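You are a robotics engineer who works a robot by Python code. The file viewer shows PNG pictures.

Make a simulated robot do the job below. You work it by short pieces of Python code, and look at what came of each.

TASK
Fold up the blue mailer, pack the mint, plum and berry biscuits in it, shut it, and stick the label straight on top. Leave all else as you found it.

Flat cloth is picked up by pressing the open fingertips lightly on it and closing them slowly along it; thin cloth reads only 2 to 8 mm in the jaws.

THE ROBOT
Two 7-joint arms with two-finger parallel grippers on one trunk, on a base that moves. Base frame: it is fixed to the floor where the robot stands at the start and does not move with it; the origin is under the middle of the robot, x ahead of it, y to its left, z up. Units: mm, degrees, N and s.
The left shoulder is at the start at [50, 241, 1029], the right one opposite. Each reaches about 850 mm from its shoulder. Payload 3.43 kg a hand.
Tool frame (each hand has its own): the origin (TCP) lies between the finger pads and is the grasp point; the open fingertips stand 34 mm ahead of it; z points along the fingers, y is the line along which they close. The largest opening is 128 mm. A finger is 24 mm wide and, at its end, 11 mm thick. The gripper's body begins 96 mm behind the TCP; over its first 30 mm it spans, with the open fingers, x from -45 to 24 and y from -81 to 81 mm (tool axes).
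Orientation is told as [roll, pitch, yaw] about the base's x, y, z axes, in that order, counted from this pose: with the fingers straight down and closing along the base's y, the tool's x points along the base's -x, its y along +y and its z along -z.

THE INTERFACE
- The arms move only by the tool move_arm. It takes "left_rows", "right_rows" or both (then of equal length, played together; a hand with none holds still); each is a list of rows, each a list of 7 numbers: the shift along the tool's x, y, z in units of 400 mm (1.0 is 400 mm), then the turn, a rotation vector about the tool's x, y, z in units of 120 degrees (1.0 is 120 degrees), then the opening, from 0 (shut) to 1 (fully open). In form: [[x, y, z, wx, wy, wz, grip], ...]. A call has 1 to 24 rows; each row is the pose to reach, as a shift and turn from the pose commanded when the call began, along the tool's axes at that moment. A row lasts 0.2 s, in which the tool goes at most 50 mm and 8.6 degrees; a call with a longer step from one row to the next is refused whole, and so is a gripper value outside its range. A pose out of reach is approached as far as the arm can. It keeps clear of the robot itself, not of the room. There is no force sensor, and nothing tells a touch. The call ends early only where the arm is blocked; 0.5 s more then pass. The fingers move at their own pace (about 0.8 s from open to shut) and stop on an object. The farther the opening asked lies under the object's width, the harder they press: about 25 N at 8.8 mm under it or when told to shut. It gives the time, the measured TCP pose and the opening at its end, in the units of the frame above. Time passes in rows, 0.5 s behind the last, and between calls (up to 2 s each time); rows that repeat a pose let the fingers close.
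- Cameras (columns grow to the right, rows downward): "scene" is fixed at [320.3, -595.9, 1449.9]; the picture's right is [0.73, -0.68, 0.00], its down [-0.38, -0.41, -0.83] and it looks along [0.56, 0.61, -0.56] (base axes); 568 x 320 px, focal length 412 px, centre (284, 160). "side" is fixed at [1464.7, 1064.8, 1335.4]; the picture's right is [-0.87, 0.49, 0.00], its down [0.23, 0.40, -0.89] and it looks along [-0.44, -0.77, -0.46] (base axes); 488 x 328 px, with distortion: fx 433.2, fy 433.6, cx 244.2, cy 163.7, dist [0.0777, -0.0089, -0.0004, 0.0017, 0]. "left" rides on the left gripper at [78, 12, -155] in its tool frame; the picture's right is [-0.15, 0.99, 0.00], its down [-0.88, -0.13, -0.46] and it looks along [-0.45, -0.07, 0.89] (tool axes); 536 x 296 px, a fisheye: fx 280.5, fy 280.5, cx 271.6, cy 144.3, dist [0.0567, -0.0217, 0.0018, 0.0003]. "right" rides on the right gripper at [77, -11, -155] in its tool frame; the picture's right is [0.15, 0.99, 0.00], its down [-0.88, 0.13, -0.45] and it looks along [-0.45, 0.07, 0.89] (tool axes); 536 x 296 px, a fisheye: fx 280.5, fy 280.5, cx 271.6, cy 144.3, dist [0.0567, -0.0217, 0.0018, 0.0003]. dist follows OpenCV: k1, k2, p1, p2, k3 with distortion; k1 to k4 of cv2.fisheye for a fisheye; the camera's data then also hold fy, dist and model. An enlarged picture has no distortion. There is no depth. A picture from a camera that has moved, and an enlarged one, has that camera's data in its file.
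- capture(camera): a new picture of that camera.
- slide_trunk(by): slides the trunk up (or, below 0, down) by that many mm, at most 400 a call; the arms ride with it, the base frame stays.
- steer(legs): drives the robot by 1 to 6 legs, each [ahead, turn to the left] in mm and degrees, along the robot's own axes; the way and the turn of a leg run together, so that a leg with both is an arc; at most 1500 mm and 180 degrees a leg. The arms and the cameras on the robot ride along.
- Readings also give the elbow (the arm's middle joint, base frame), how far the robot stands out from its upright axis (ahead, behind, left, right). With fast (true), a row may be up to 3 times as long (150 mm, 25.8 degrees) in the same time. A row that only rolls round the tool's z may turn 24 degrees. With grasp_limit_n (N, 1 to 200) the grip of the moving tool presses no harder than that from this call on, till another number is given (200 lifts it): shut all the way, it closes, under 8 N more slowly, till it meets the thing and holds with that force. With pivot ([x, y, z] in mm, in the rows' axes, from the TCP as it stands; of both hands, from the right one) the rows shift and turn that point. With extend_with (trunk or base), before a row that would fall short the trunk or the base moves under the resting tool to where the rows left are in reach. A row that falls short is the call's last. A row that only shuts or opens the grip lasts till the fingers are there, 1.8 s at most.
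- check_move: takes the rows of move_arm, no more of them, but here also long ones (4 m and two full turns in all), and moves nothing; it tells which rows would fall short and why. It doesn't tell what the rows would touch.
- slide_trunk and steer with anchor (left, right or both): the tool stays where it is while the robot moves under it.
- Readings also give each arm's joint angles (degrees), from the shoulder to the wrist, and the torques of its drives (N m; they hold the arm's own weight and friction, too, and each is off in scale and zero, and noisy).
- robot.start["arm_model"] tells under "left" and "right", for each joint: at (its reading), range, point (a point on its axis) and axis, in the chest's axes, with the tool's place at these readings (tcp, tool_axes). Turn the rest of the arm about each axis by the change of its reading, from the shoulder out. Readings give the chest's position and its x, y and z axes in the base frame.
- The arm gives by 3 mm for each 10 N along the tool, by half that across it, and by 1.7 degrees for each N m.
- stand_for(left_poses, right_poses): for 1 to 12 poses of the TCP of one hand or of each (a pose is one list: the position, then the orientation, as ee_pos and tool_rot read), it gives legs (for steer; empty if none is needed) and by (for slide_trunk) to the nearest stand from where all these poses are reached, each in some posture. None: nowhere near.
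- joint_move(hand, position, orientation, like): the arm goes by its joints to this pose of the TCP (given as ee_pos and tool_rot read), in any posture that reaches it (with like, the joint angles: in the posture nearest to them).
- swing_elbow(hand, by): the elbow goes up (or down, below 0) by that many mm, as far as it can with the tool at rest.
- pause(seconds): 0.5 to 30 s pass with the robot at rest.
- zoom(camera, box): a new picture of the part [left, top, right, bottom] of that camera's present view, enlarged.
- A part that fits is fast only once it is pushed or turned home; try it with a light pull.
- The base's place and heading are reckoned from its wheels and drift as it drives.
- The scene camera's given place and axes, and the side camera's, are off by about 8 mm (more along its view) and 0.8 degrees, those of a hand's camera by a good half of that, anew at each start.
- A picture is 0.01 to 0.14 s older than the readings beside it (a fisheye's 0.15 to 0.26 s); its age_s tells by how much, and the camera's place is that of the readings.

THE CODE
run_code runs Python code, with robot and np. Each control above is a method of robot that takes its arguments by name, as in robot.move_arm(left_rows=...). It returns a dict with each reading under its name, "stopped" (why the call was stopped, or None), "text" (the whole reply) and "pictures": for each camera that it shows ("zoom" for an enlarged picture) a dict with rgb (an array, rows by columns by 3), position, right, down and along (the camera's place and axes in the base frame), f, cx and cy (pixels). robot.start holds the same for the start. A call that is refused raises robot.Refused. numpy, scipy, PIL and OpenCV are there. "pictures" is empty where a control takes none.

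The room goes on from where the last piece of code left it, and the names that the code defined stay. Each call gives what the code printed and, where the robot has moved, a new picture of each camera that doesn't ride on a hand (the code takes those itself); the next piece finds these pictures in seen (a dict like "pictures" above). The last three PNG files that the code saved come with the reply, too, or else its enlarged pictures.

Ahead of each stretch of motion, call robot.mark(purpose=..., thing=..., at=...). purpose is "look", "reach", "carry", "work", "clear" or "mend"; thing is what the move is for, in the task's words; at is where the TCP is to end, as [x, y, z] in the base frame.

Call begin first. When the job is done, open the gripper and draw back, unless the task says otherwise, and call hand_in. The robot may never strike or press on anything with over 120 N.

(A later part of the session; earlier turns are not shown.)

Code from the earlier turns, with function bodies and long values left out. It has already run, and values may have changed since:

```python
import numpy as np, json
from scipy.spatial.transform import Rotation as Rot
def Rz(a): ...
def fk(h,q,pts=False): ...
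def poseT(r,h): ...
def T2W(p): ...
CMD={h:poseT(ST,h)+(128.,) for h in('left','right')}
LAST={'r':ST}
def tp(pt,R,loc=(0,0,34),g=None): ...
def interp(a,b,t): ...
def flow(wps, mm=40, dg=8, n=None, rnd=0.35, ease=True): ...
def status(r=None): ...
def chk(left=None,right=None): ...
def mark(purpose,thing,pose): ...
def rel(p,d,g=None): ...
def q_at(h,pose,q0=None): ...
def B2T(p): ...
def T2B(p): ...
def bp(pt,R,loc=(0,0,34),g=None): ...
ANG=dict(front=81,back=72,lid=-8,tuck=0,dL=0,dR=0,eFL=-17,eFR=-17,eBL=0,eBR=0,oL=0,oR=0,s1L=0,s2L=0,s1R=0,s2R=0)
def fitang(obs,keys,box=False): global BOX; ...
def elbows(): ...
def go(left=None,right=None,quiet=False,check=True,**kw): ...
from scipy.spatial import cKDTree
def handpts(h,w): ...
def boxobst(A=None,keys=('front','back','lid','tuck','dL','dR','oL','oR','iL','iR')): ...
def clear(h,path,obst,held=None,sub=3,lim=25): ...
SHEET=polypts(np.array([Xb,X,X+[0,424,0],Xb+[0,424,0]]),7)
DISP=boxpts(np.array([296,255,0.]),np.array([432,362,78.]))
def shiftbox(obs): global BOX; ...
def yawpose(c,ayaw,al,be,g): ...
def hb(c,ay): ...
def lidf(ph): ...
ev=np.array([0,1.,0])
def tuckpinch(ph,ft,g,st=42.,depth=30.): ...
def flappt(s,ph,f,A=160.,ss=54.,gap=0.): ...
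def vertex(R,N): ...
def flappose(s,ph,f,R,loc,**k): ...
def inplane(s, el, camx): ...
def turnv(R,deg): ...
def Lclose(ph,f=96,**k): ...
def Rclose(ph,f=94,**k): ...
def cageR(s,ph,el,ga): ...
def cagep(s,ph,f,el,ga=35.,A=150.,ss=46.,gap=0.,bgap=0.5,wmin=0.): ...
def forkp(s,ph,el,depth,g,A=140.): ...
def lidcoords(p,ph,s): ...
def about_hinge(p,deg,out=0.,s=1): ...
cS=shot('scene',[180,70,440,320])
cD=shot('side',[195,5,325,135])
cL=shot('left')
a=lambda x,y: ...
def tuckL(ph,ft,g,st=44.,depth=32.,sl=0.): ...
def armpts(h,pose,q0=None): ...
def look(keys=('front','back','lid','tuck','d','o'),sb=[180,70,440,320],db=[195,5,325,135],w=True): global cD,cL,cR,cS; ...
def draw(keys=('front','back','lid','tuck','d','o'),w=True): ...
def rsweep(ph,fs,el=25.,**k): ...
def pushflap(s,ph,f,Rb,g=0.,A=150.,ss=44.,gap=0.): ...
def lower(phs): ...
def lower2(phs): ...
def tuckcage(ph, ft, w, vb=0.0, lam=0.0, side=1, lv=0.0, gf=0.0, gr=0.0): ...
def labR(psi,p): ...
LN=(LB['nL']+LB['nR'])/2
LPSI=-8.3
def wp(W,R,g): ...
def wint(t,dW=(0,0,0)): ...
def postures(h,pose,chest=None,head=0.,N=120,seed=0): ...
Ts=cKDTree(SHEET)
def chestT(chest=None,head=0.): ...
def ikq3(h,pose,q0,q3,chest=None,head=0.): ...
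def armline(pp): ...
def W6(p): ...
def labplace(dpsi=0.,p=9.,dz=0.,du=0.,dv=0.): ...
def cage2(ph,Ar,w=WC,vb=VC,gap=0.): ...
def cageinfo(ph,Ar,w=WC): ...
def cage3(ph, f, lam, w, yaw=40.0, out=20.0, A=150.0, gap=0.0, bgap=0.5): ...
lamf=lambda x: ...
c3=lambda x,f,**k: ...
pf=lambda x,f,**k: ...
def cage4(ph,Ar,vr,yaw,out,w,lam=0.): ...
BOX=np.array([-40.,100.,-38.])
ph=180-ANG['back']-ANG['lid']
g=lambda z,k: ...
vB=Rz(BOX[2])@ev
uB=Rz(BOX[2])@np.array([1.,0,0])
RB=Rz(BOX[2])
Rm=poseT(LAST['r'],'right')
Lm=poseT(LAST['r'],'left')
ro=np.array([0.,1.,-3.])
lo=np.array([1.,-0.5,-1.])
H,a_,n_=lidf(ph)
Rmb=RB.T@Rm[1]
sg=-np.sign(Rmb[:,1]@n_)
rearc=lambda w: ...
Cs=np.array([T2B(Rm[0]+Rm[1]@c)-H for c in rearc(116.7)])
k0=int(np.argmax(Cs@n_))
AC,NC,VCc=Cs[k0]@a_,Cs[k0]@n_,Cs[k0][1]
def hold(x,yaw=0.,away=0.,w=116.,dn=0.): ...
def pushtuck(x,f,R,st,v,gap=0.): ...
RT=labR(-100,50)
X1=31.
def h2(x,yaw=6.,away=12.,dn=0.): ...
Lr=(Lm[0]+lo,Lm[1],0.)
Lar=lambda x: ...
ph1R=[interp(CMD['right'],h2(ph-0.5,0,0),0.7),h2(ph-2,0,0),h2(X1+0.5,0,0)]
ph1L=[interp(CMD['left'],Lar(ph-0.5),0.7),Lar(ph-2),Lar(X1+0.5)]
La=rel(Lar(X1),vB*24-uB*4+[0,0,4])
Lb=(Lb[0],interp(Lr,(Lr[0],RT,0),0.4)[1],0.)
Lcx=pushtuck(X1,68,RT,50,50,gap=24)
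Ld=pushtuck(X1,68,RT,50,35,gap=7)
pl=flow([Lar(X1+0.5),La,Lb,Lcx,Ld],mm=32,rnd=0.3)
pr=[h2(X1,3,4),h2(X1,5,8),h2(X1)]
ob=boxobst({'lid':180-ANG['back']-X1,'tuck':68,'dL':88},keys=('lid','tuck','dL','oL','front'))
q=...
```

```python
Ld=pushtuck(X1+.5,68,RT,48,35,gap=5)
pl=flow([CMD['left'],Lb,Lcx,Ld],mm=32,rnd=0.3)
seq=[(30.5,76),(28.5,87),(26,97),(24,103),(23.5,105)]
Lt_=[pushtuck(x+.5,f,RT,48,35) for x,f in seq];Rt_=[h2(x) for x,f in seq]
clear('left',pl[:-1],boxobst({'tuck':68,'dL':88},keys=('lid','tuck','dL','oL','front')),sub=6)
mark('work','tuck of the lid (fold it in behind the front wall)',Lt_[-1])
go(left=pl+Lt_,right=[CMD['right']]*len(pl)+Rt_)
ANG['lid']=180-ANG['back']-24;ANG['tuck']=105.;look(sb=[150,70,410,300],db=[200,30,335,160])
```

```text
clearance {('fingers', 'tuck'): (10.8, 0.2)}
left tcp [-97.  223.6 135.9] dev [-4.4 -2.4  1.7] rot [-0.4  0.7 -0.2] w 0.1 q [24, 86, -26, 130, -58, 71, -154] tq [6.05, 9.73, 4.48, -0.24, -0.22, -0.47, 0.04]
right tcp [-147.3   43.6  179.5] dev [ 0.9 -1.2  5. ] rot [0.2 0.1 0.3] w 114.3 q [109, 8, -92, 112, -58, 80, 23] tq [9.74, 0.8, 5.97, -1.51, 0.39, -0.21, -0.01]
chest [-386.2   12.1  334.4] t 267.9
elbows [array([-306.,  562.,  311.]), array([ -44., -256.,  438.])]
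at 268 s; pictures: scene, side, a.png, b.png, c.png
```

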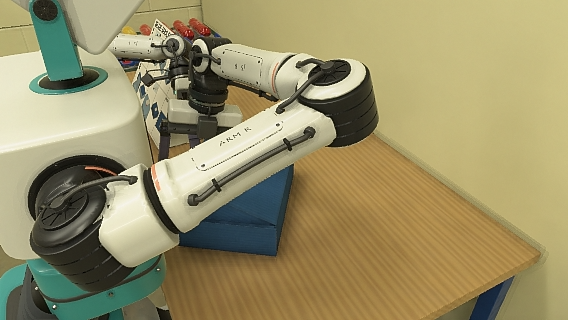

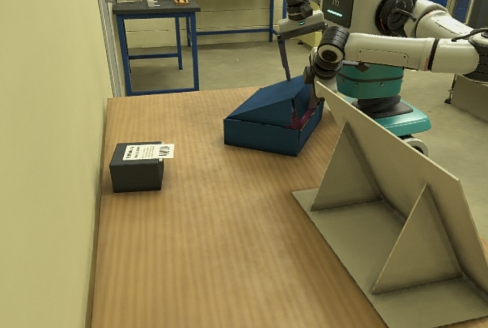

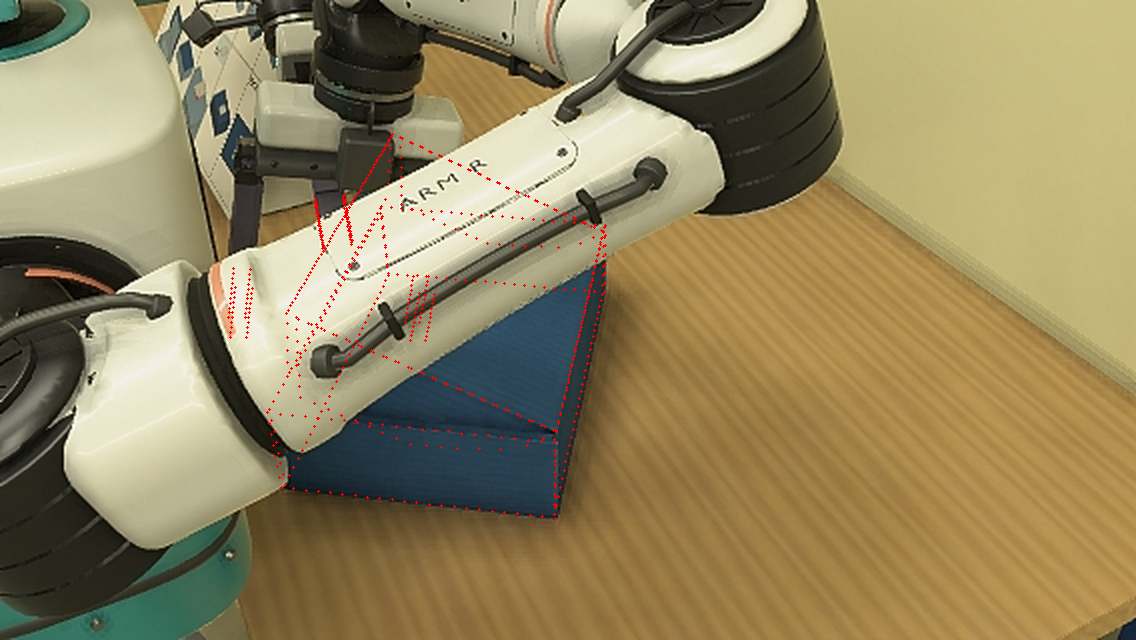

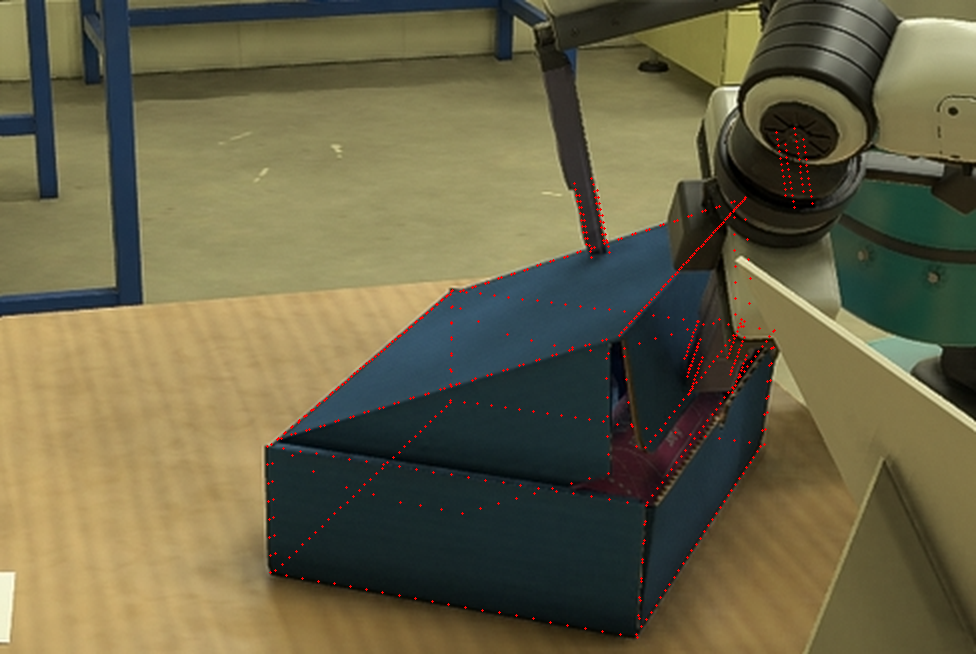

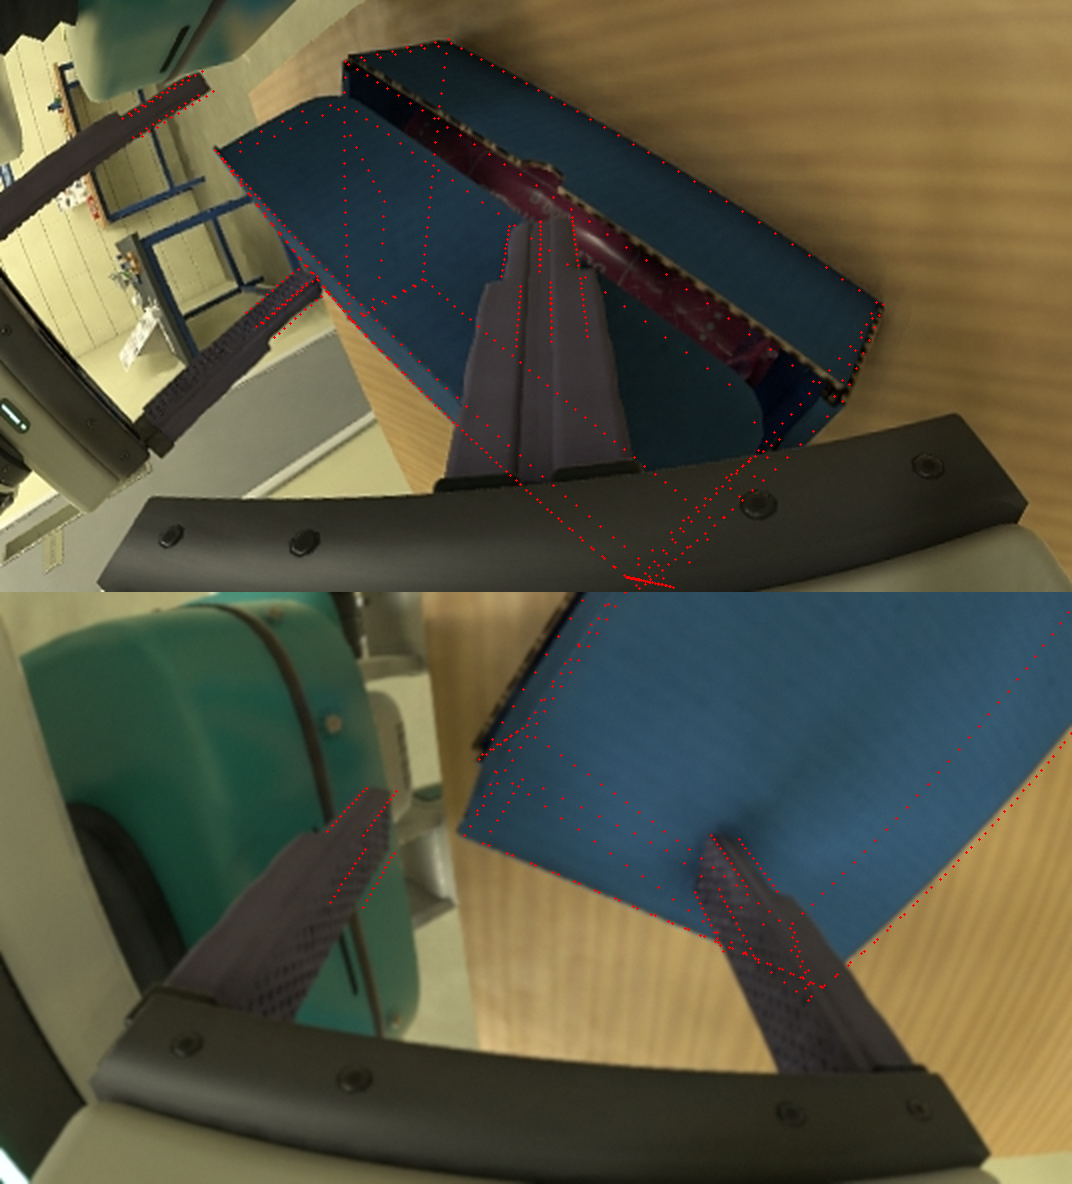

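```python
seq=[(22.5,108,48),(20.5,108,46),(18.5,107.5,43),(16.5,106,39),(15,104.5,35)]
Lt_=[pushtuck(x+.7,f,RT,st,35) for x,f,st in seq];Rt_=[h2(x) for x,f,st in seq]
clear('left',Lt_,boxobst(keys=('oL','front')),sub=2)
mark('work','lid of the mailer (shut it, tuck inside)',Rt_[-1])
go(left=Lt_,right=Rt_)
ANG['lid']=180-ANG['back']-15.7;ANG['tuck']=101.;look(sb=[150,70,410,300],db=[210,55,335,160])
```

```text
clearance {('fingers', 'front'): (6.2, 4.0)}
left tcp [-97.7 230.8 117.9] dev [-2.2  2.8  0.1] rot [-0.   0.4 -0.3] w 0.1 q [21, 87, -27, 130, -60, 69, -157] tq [5.3, 9.8, 4.73, 1.61, 0.97, -0.73, -0.19]
right tcp [-153.6   48.8  164. ] dev [-0.1  0.   7.7] rot [-0.1 -0.3 -0.1] w 114.1 q [108, 7, -94, 114, -61, 78, 25] tq [8.37, -0.23, 5.25, -1.16, 0.25, -0.54, -0.1]
chest [-386.2   12.2  334.4] t 269.4
elbows [array([-310.,  563.,  314.]), array([ -40., -250.,  431.])]
at 269 s; pictures: scene, side, a.png, b.png, c.png
```

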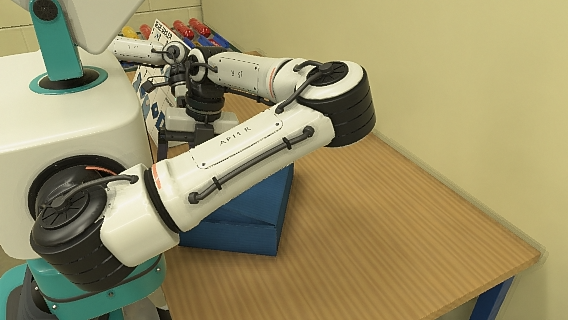

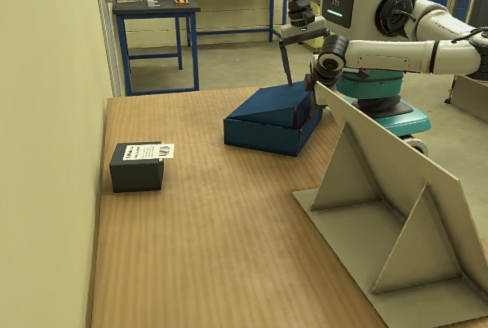

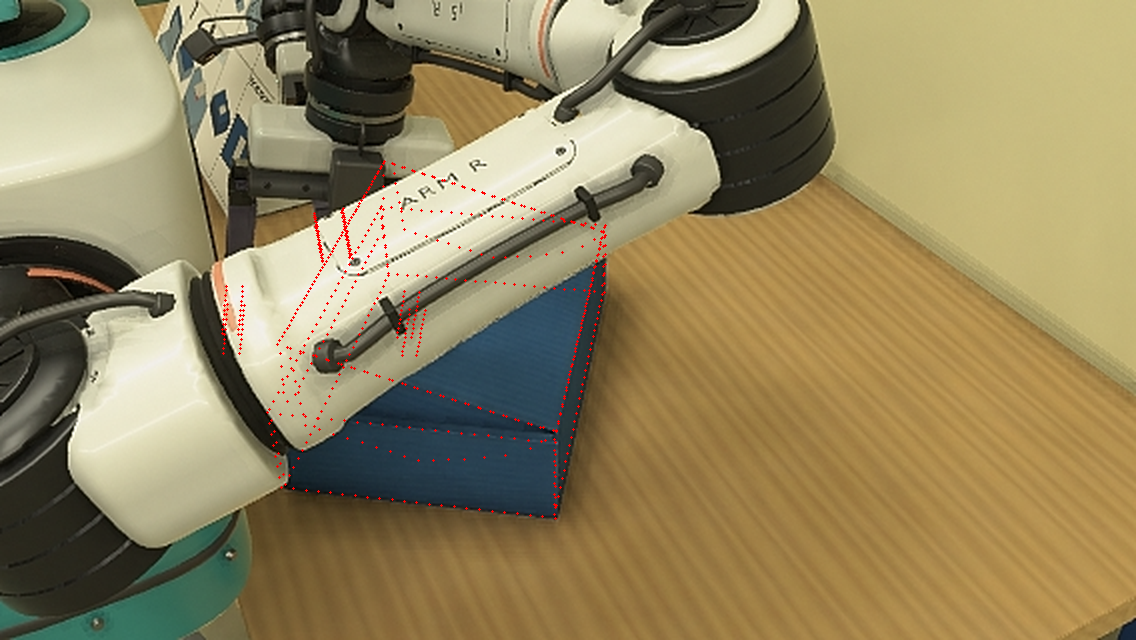

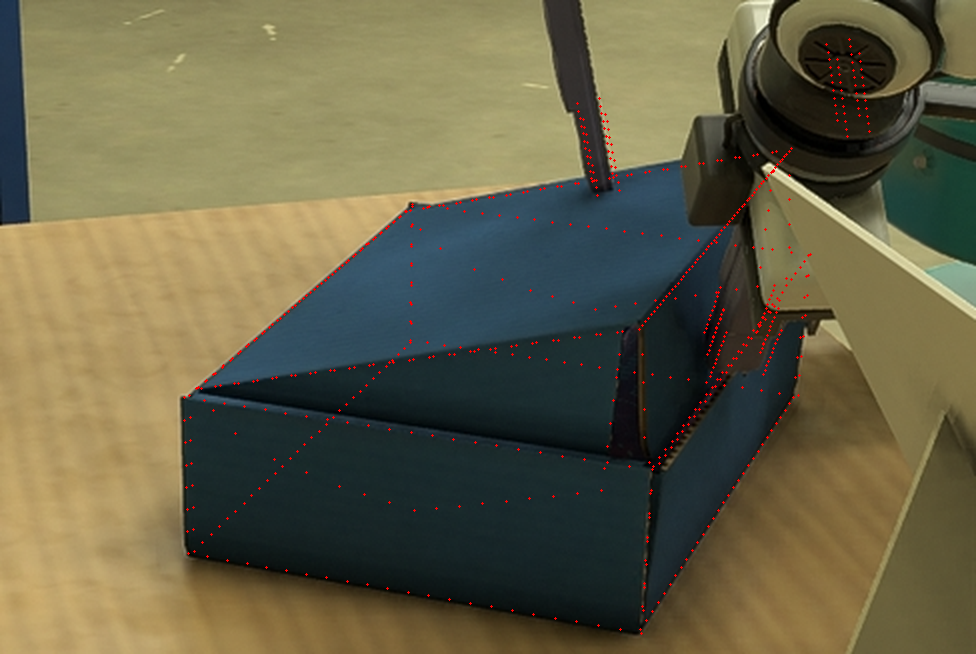

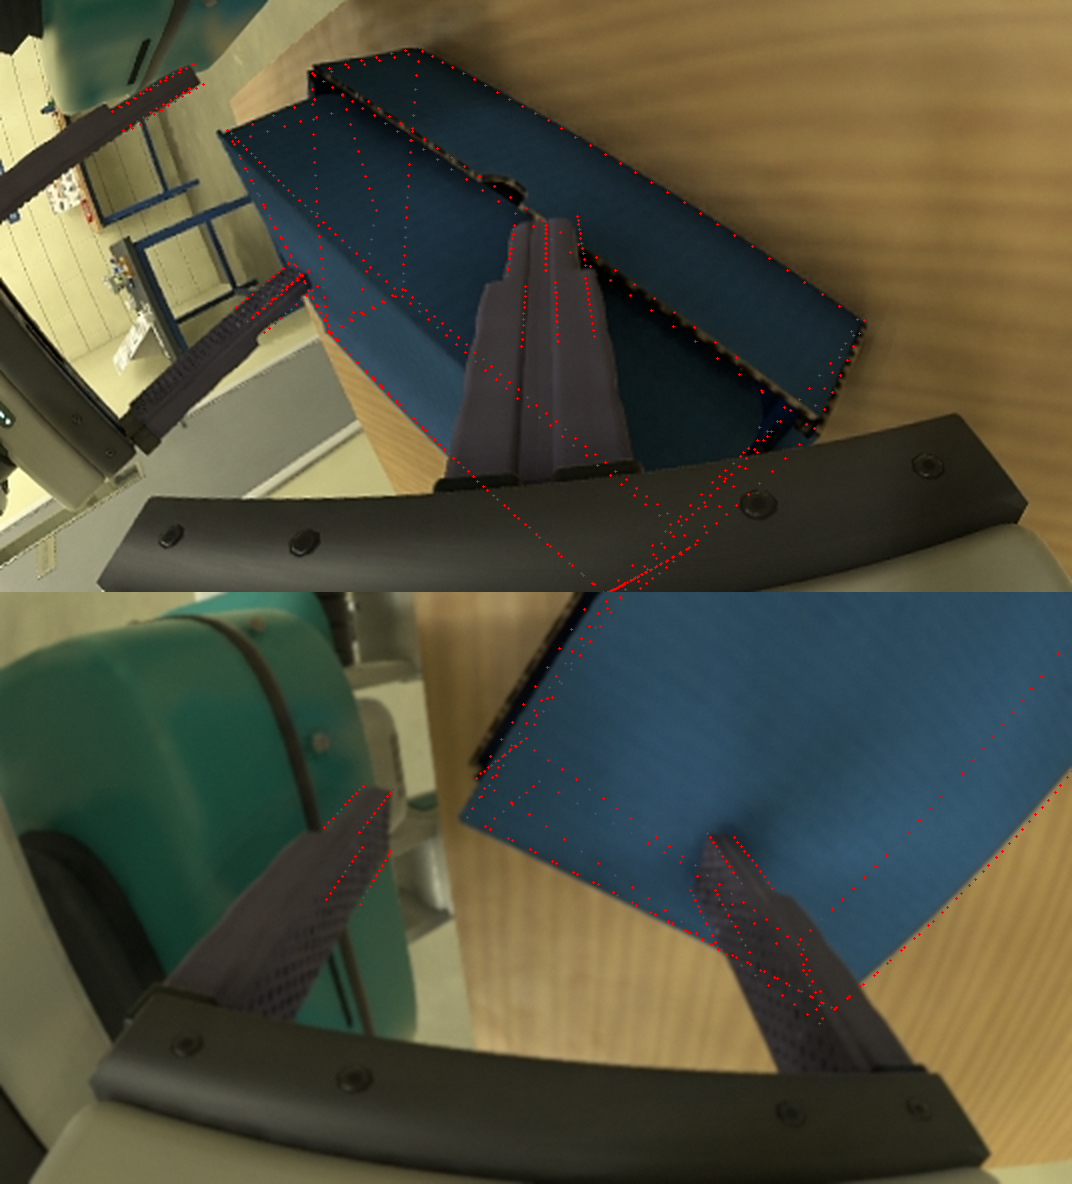

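```python
Lc0=CMD['left']
pl=flow([Lc0,rel(Lc0,-uB*22+[0,0,8]),rel(Lc0,-uB*26+vB*14+[0,0,80])],mm=22)
pr=[h2(15)]+[h2(x) for x in(12,8,4,0.5,-2,-3)]
mark('work','lid of the mailer (press it shut)',pr[-1])
go(left=pl,right=pr)
ANG['lid']=180-ANG['back'];ANG['tuck']=90.;look(sb=[150,70,410,300],db=[210,65,335,165],keys=('front','back','lid','o'))
```

```text
left tcp [-110.7  256.2  199.2] dev [-2.6  1.5  1.4] rot [-0.2  0.1 -0.2] w 0.1 q [27, 101, -23, 129, -41, 73, -163] tq [3.98, 9.99, 4.29, -0.72, 0.7, 0.0, -0.11]
right tcp [-157.1   50.8  125.4] dev [ 0.2 -0.7  6.8] rot [ 0.2 -0.3 -0.1] w 114.0 q [105, 5, -98, 115, -66, 74, 26] tq [9.1, 0.11, 5.04, -0.7, 0.19, -0.41, 0.02]
chest [-386.1   12.   334.5] t 271.1
elbows [array([-343.,  556.,  390.]), array([ -38., -241.,  412.])]
at 271 s; pictures: scene, side, a.png, b.png, c.png
```

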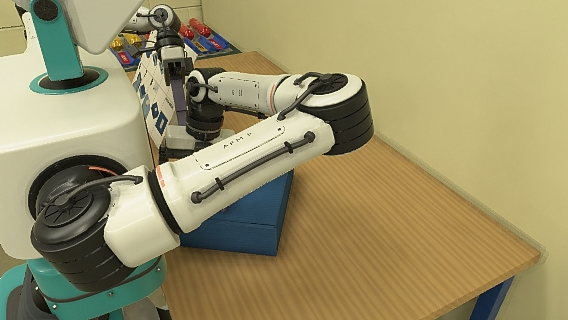

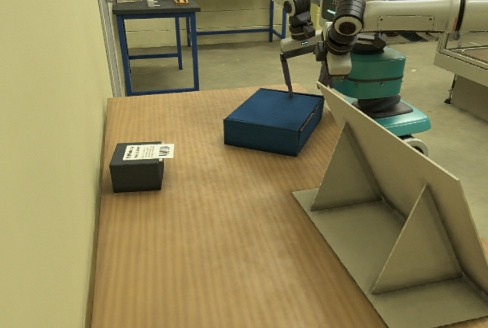

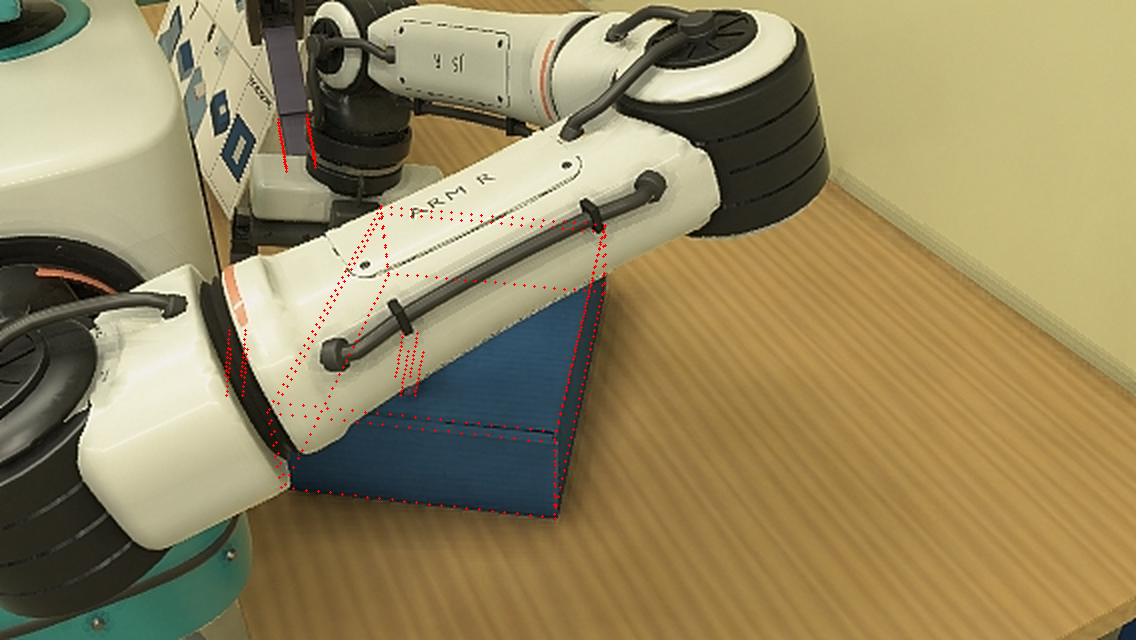

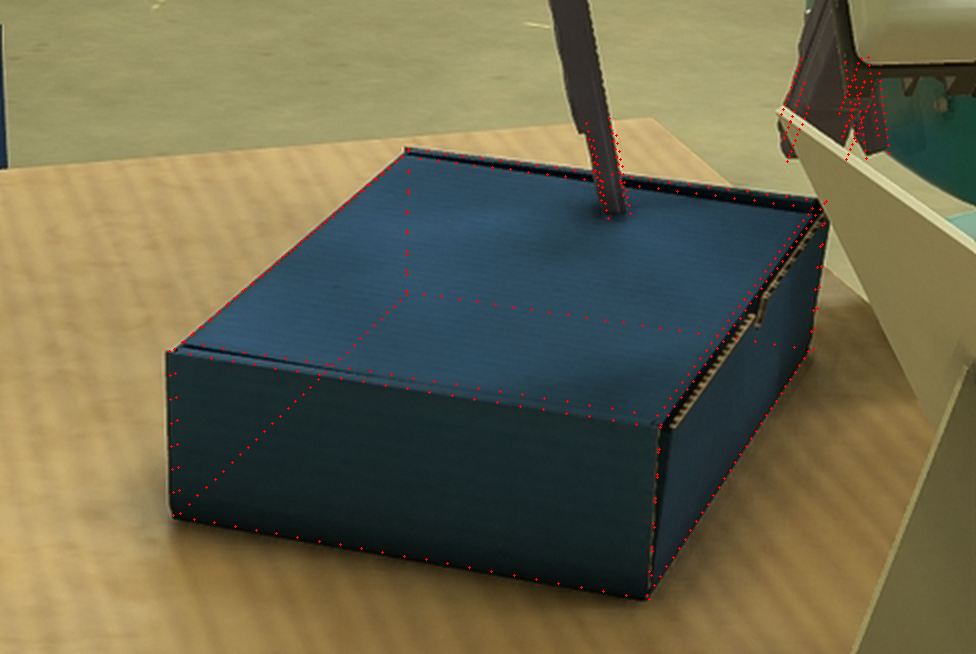

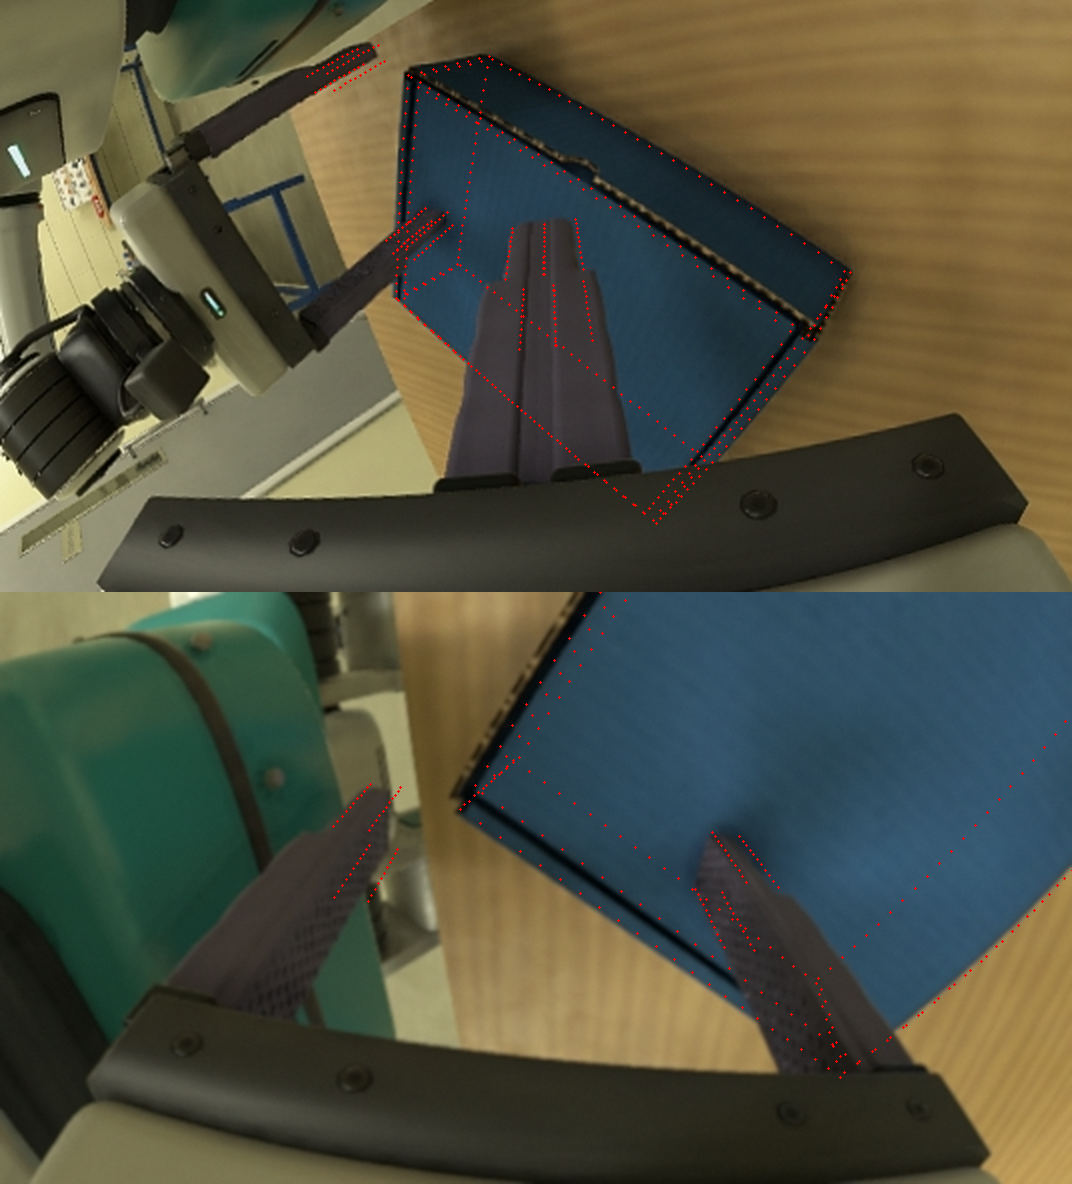

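```python
Rc0=CMD['right']
pr=[rel(Rc0,[0,0,z]) for z in(8,20,30)]
mark('clear','lid of the mailer',pr[-1])
go(right=pr)
look(sb=[150,70,410,300],db=[210,65,335,165],w=False)
```

```text
left tcp [-110.4  256.3  198.8] dev [-2.4  1.6  1. ] rot [-0.3  0.2 -0.2] w 0.1 q [27, 101, -23, 129, -41, 73, -163] tq [4.36, 9.81, 3.91, -0.78, 0.7, 0.04, -0.01]
right tcp [-157.9   49.8  154.5] dev [-0.5 -1.8  5.9] rot [0.3 0.1 0.1] w 114.4 q [107, 6, -94, 114, -62, 77, 25] tq [10.38, 0.61, 7.12, -1.53, 0.43, -0.08, -0.01]
chest [-385.8   12.   334.4] t 272.0
elbows [array([-343.,  556.,  390.]), array([ -37., -245.,  423.])]
at 272 s; pictures: scene, side, a.png, b.png, c.png
```

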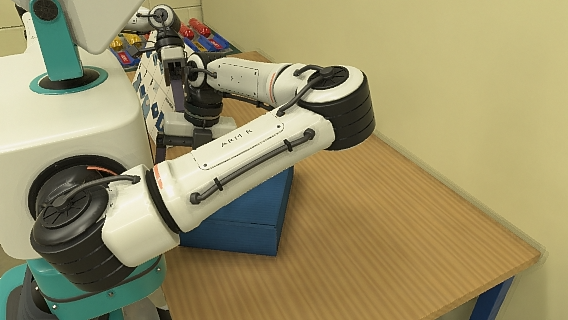

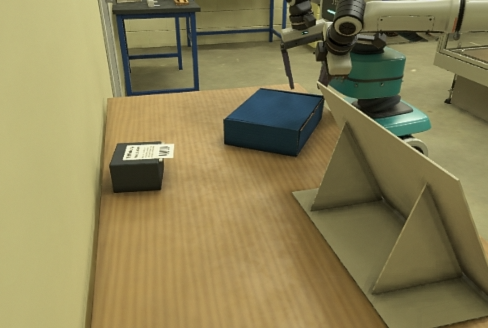

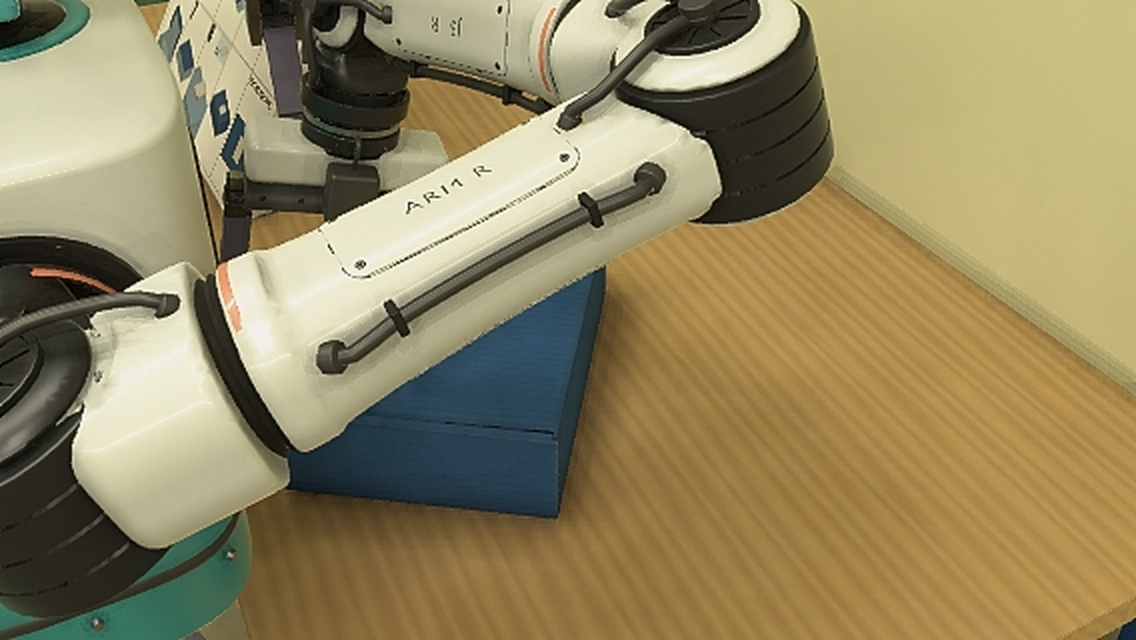

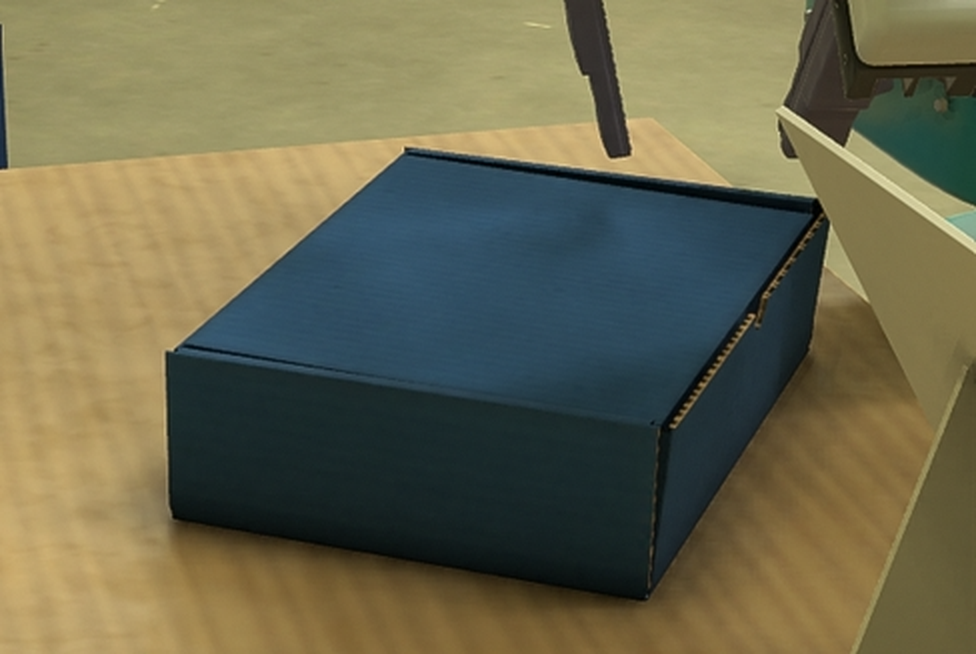

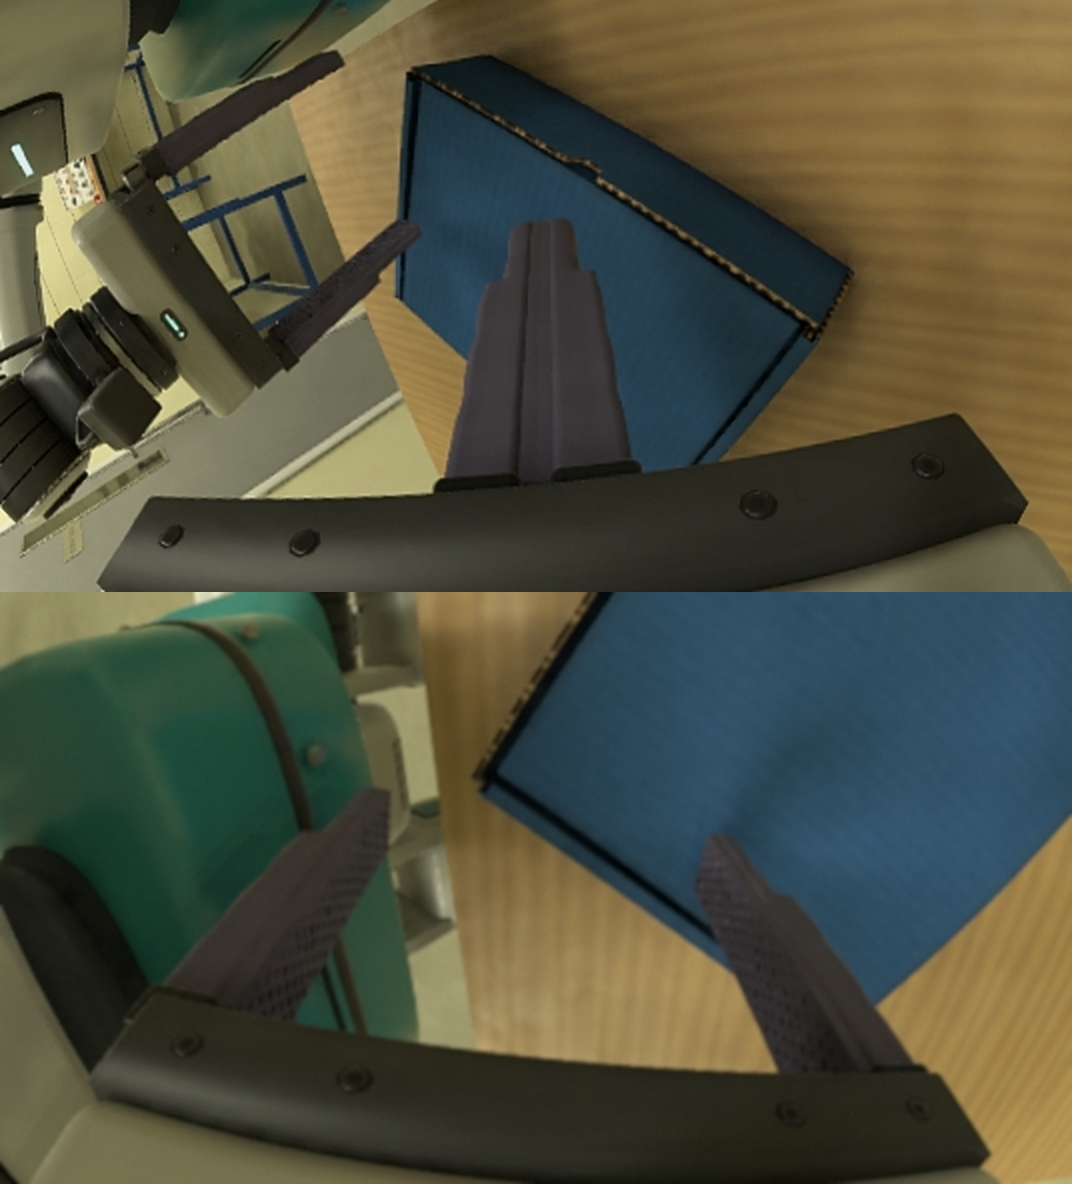

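```python
obs=[(cD,a(174,517),'floor',2),(cD,a(647,599),'floor',3),(cD,a(811,349),'floor',0),(cD,a(407,150),'back',1),(cD,a(671,427),'front',2),(cS,a(559,517),'floor',1),(cS,a(557,438),'back',1),(cL,a(852,272),'floor',3),(cL,a(490,57),'floor',0),(cL,a(808,330),'front',2),(cL,a(412,69),'front',1)]
fitang(obs,['front'],box=True)
BK=120.;CH=np.array([-386.-BK,12,335]);BO=boxobst(keys=('lid','oL','oR','front','back'))
def lgrasp(depth,dz=0.,p=8.,g=20.): return tp(LN+Rz(LPSI)@[depth,0,dz],labR(LPSI,p),(0,0,34),g)
Lpre=lgrasp(-45,55,14)
qa=np.array(LAST['r']['left_joint angles']);Tb=cKDTree(np.vstack(list(BO.values())))
def fkT(h,q,ch):
    p,R,ax_,pp=fk(h,q,True);return (p+ch,R,0.),pp+ch
for q3 in(-80,-100,-115):
    qb,e,pp=ikq3('left',Lpre,[70,41,-100,61,-56,-23,-123],q3,CH);print('pre',qb.round(),round(e,1),pp[3].round())
    path=[];ds=[]
    for t in np.linspace(0,1,13):
        p,pp=fkT('left',qa+(qb-qa)*t,CH);path.append(p);ds.append(int(Ts.query(armline(pp))[0].min()))
    print(ds);print([(p[0]+p[1][:,2]*34).round().astype(int).tolist() for p in path]);clear('left',path,{**BO,'sheet':SHEET,'disp':DISP},lim=60)
    for P_ in(lgrasp(-10),lgrasp(18),lgrasp(18,40,10),rel(labplace(0),[0,0,50]),labplace(0)):
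        q,e,pp=ikq3('left',P_,qb,q3,CH);print('   ',q.round(),round(e,1),pp[3].round(),int(Ts.query(armline(pp))[0].min()),int(Tb.query(armline(pp))[0].min()))
clear('left',[Lpre,lgrasp(-10),lgrasp(18)],{**BO,'sheet':SHEET},lim=60)
```

```text
{'front': 86.4} [-32.3 111.7 -36.2] [ 1.5  0.1  0.1 -0.1 -1.   0.1 -0.3  0.9  0.4 -0.5 -3.4  0.1 -0.9  0.7
 -1.2  1.2 -0.6  1.3  3.5  0.1 -0.2  3.2]
pre [  64.   54.  -80.   81.  -17.  -19. -172.] 13.0 [-275.  491.  251.]
[243, 220, 197, 173, 149, 125, 101, 78, 61, 53, 57, 63, 70]
[[-235, 235, 174], [-186, 219, 187], [-135, 211, 200], [-84, 210, 212], [-34, 216, 219], [14, 226, 221], [60, 239, 218], [102, 253, 209], [141, 268, 195], [176, 284, 178], [206, 299, 159], [232, 314, 141], [253, 330, 125]]
clearance {('body', 'sheet'): (10.2, 9.0), ('body', 'oL'): (52.8, 12.0), ('fingers', 'disp'): (56.3, 12.0), ('body', 'lid'): (57.1, 12.0)}
    [  60.   42.  -80.   63.  -55.  -17. -137.] 0.0 [-245.  448.  216.] 70 92
    [  62.   36.  -80.   53.  -66.  -14. -126.] 0.0 [-224.  421.  214.] 78 98
    [  66.   40.  -80.   60.  -31.  -12. -160.] 0.0 [-227.  439.  237.] 74 128
    [  41.   78.  -80.  142.  -43.  -32. -167.] 0.0 [-398.  552.  274.] 266 221
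    [  33.   74.  -80.  135.  -58.  -32. -159.] 0.0 [-395.  545.  247.] 248 201
pre [  79.   54. -100.   82.  -15.  -22. -163.] 0.0 [-260.  491.  294.]
[243, 220, 196, 171, 146, 122, 99, 79, 67, 65, 68, 72, 76]
[[-235, 235, 174], [-186, 218, 186], [-136, 210, 197], [-86, 208, 206], [-36, 212, 211], [11, 219, 209], [56, 229, 202], [99, 240, 190], [137, 253, 175], [172, 267, 158], [203, 284, 143], [230, 304, 133], [253, 328, 129]]
clearance {('body', 'sheet'): (20.7, 8.7), ('fingers', 'disp'): (59.2, 12.0)}
    [  70.   42. -100.   63.  -55.  -24. -124.] 0.0 [-229.  448.  250.] 70 93
    [  71.   36. -100.   53.  -62.  -21. -115.] 0.0 [-211.  421.  245.] 78 101
    [  76.   40. -100.   60.  -42.  -17. -134.] 0.0 [-215.  439.  272.] 75 131
    [  60.   78. -100.  142.  -46.  -35. -162.] 0.0 [-385.  552.  290.] 266 221
    [  51.   74. -100.  135.  -60.  -37. -154.] 0.0 [-375.  545.  266.] 246 201
pre [  89.   52. -115.   82.  -22.  -24. -147.] 0.0 [-250.  485.  323.]
[243, 218, 193, 167, 141, 116, 94, 79, 72, 73, 74, 76, 77]
[[-235, 235, 174], [-186, 220, 182], [-135, 211, 189], [-85, 209, 193], [-37, 210, 192], [10, 215, 186], [54, 221, 174], [94, 229, 159], [132, 240, 143], [167, 254, 129], [198, 274, 119], [227, 298, 118], [253, 328, 129]]
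clearance {('body', 'sheet'): (27.6, 8.3), ('body', 'lid'): (45.0, 8.0), ('body', 'oL'): (37.3, 8.3), ('body', 'front'): (43.4, 7.7), ('fingers', 'disp'): (59.2, 12.0)}
    [  78.   41. -115.   63.  -52.  -29. -116.] 0.0 [-216.  441.  275.] 72 94
    [  77.   35. -115.   53.  -58.  -25. -108.] 0.0 [-199.  415.  267.] 80 103
    [  83.   38. -115.   60.  -45.  -21. -121.] 0.0 [-205.  432.  297.] 78 131
    [  74.   77. -115.  142.  -48.  -37. -158.] 0.0 [-374.  551.  303.] 265 221
    [  65.   72. -115.  135.  -61.  -41. -151.] 0.0 [-358.  543.  280.] 245 201
clearance {('body', 'sheet'): (47.0, 0.0), ('body', 'lid'): (19.5, 1.0), ('body', 'oL'): (7.8, 1.0), ('body', 'table'): (15.8, 1.0), ('body', 'front'): (43.1, 1.0), ('fingers', 'table'): (53.2, 2.0)}
at 272 s; pictures: none, as the robot has not moved
```

```python
BK=130.;CH=np.array([-386.-BK,12,335])
ALLO={'box':np.vstack(list(BO.values())),'sheet':SHEET,'disp':DISP};TO={k:cKDTree(v) for k,v in ALLO.items()}
HP=np.vstack(list(handpts('left',0.).values()))[::3]
def pathclear(qa,qb,ch,n=15):
    d={k:999 for k in TO};d['arm']=999;dev=0;zmin=999
    A_=fkT('left',qa,ch)[0][0];B_=fkT('left',qb,ch)[0][0]
    for t in np.linspace(0,1,n):
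        p,pp=fkT('left',qa+(qb-qa)*t,ch);X=HP@p[1].T+p[0]
        for k in TO: d[k]=min(d[k],TO[k].query(X)[0].min())
        d['arm']=min(d['arm'],Ts.query(armline(pp))[0].min());zmin=min(zmin,p[0][2])
        dev=max(dev,np.linalg.norm(np.cross(p[0]-A_,(B_-A_)/np.linalg.norm(B_-A_))))
    return {k:int(v) for k,v in d.items()},int(dev),int(zmin)
for tipp,yw,pt in(((240,310,150),0,16),((230,290,150),3,16),((215,300,160),5,18),((225,310,140),-3,14)):
    P_=tp(tipp,labR(yw,pt),(0,0,34),20.)
    for q3 in(-105,-120):
        qb,e,pp=ikq3('left',P_,[80,45,-110,70,-30,-30,-140],q3,CH);print(tipp,yw,qb.round(),round(e,1),pp[5].round(),pathclear(qa,qb,CH))
def lgrasp(depth,dz=0.,p=12.,g=20.,dv=8.): return tp(LN+Rz(LPSI)@[depth,dv,dz],labR(LPSI,p),(0,0,34),g)
clear('left',[lgrasp(-30,26),lgrasp(-7,1),lgrasp(18,-2)],{**BO,'sheet':SHEET},lim=60)
for P_ in(lgrasp(-7),lgrasp(18),lgrasp(18,40,12),rel(labplace(0),[0,0,25]),labplace(0),labplace(0,du=-30)):
    q,e,pp=ikq3('left',P_,qb,-115,CH);print('   ',q.round(),round(e,1),pp[3].round(),int(Ts.query(armline(pp))[0].min()))
```

```text
(240, 310, 150) 0 [  86.   50. -105.   89.    1.  -38. -171.] 0.0 [-20. 310. 224.] ({'box': 57, 'sheet': 62, 'disp': 88, 'arm': 106}, 92, 159)
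(240, 310, 150) 0 [  96.   47. -120.   89.   -1.  -38. -159.] 0.0 [-20. 310. 224.] ({'box': 40, 'sheet': 70, 'disp': 88, 'arm': 114}, 88, 151)
(230, 290, 150) 3 [  86.   47. -105.   92.    2.  -47. -171.] 0.0 [-29. 276. 224.] ({'box': 45, 'sheet': 79, 'disp': 94, 'arm': 123}, 97, 159)
(230, 290, 150) 3 [  97.   44. -120.   92.    2.  -46. -160.] 0.0 [-29. 276. 224.] ({'box': 34, 'sheet': 85, 'disp': 94, 'arm': 129}, 95, 152)
(215, 300, 160) 5 [  88.   50. -105.   97.    6.  -50. -172.] 5.4 [-42. 277. 237.] ({'box': 54, 'sheet': 89, 'disp': 110, 'arm': 133}, 106, 168)
(215, 300, 160) 5 [  99.   47. -120.   97.    8.  -49. -164.] 0.0 [-41. 278. 243.] ({'box': 51, 'sheet': 95, 'disp': 112, 'arm': 139}, 107, 166)
(225, 310, 140) -3 [  84.   53. -105.   92.   -8.  -36. -166.] 0.0 [-37. 324. 205.] ({'box': 44, 'sheet': 62, 'disp': 91, 'arm': 106}, 83, 148)
(225, 310, 140) -3 [  94.   50. -120.   92.  -11.  -37. -154.] 0.0 [-37. 324. 205.] ({'box': 28, 'sheet': 69, 'disp': 91, 'arm': 113}, 80, 141)
clearance {('body', 'table'): (23.7, 2.0), ('body', 'lid'): (29.9, 1.0), ('body', 'oL'): (19.7, 1.0), ('body', 'sheet'): (42.4, 0.0), ('fingers', 'table'): (51.4, 2.0)}
    [  80.   39. -115.   59.  -50.  -22. -116.] 0.0 [-220.  435.  282.] 71
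    [  79.   34. -115.   49.  -58.  -18. -105.] 0.0 [-205.  410.  274.] 79
    [  84.   37. -115.   56.  -46.  -16. -118.] 0.0 [-210.  425.  299.] 76
    [  71.   74. -115.  138.  -54.  -38. -154.] 0.0 [-370.  546.  292.] 256
    [  66.   71. -115.  134.  -60.  -40. -150.] 0.0 [-363.  541.  281.] 246
    [  63.   77. -115.  137.  -67.  -39. -147.] 0.0 [-394.  552.  289.] 257
at 272 s; pictures: none, as the robot has not moved
```

```python
def sync_after(r):
    old={h:poseT(LAST['r'],h) for h in('left','right')};c0=chestT();LAST['r']=r;c1=chestT()
    dR=c1[1]@c0[1].T;dR=Rz(np.degrees(np.arctan2(dR[1,0],dR[0,0])))
    for h in old:
        p,R=poseT(r,h);CMD[h]=(p+dR@(CMD[h][0]-old[h][0]),dR@CMD[h][1],CMD[h][2])
robot.mark(purpose='reach',thing='label',at=[round(float(x),1) for x in T2W(CMD['left'][0]+[-BK,0,0])])
r=robot.steer(legs=[[-BK,0.]]);print(r['stopped']);sync_after(r);status();print(elbows(),np.degrees(np.arctan2(chestT()[1][1,0],chestT()[1][0,0])))
look(sb=[150,70,410,300],db=[210,35,355,165],keys=('front','back','lid','o'))
```

```text
None
left tcp [-242.6  256.2  198.4] dev [-2.4  1.6  1. ] rot [-0.4  0.2 -0.1] w 0.1 q [27, 101, -23, 129, -41, 73, -163] tq [3.87, 10.07, 4.09, -0.21, 0.76, -0.01, -0.13]
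right tcp [-290.2   49.9  154.1] dev [-0.5 -1.8  5.9] rot [0.3 0.1 0.1] w 114.4 q [107, 6, -94, 114, -62, 77, 25] tq [9.89, 1.74, 6.69, -1.35, 0.32, -0.15, 0.06]
chest [-517.6   11.4  332.9] t 273.6
[array([-474.,  558.,  389.]), array([-173., -244.,  428.])] -0.11856290205621296
at 274 s; pictures: scene, side, a.png, b.png, c.png
```

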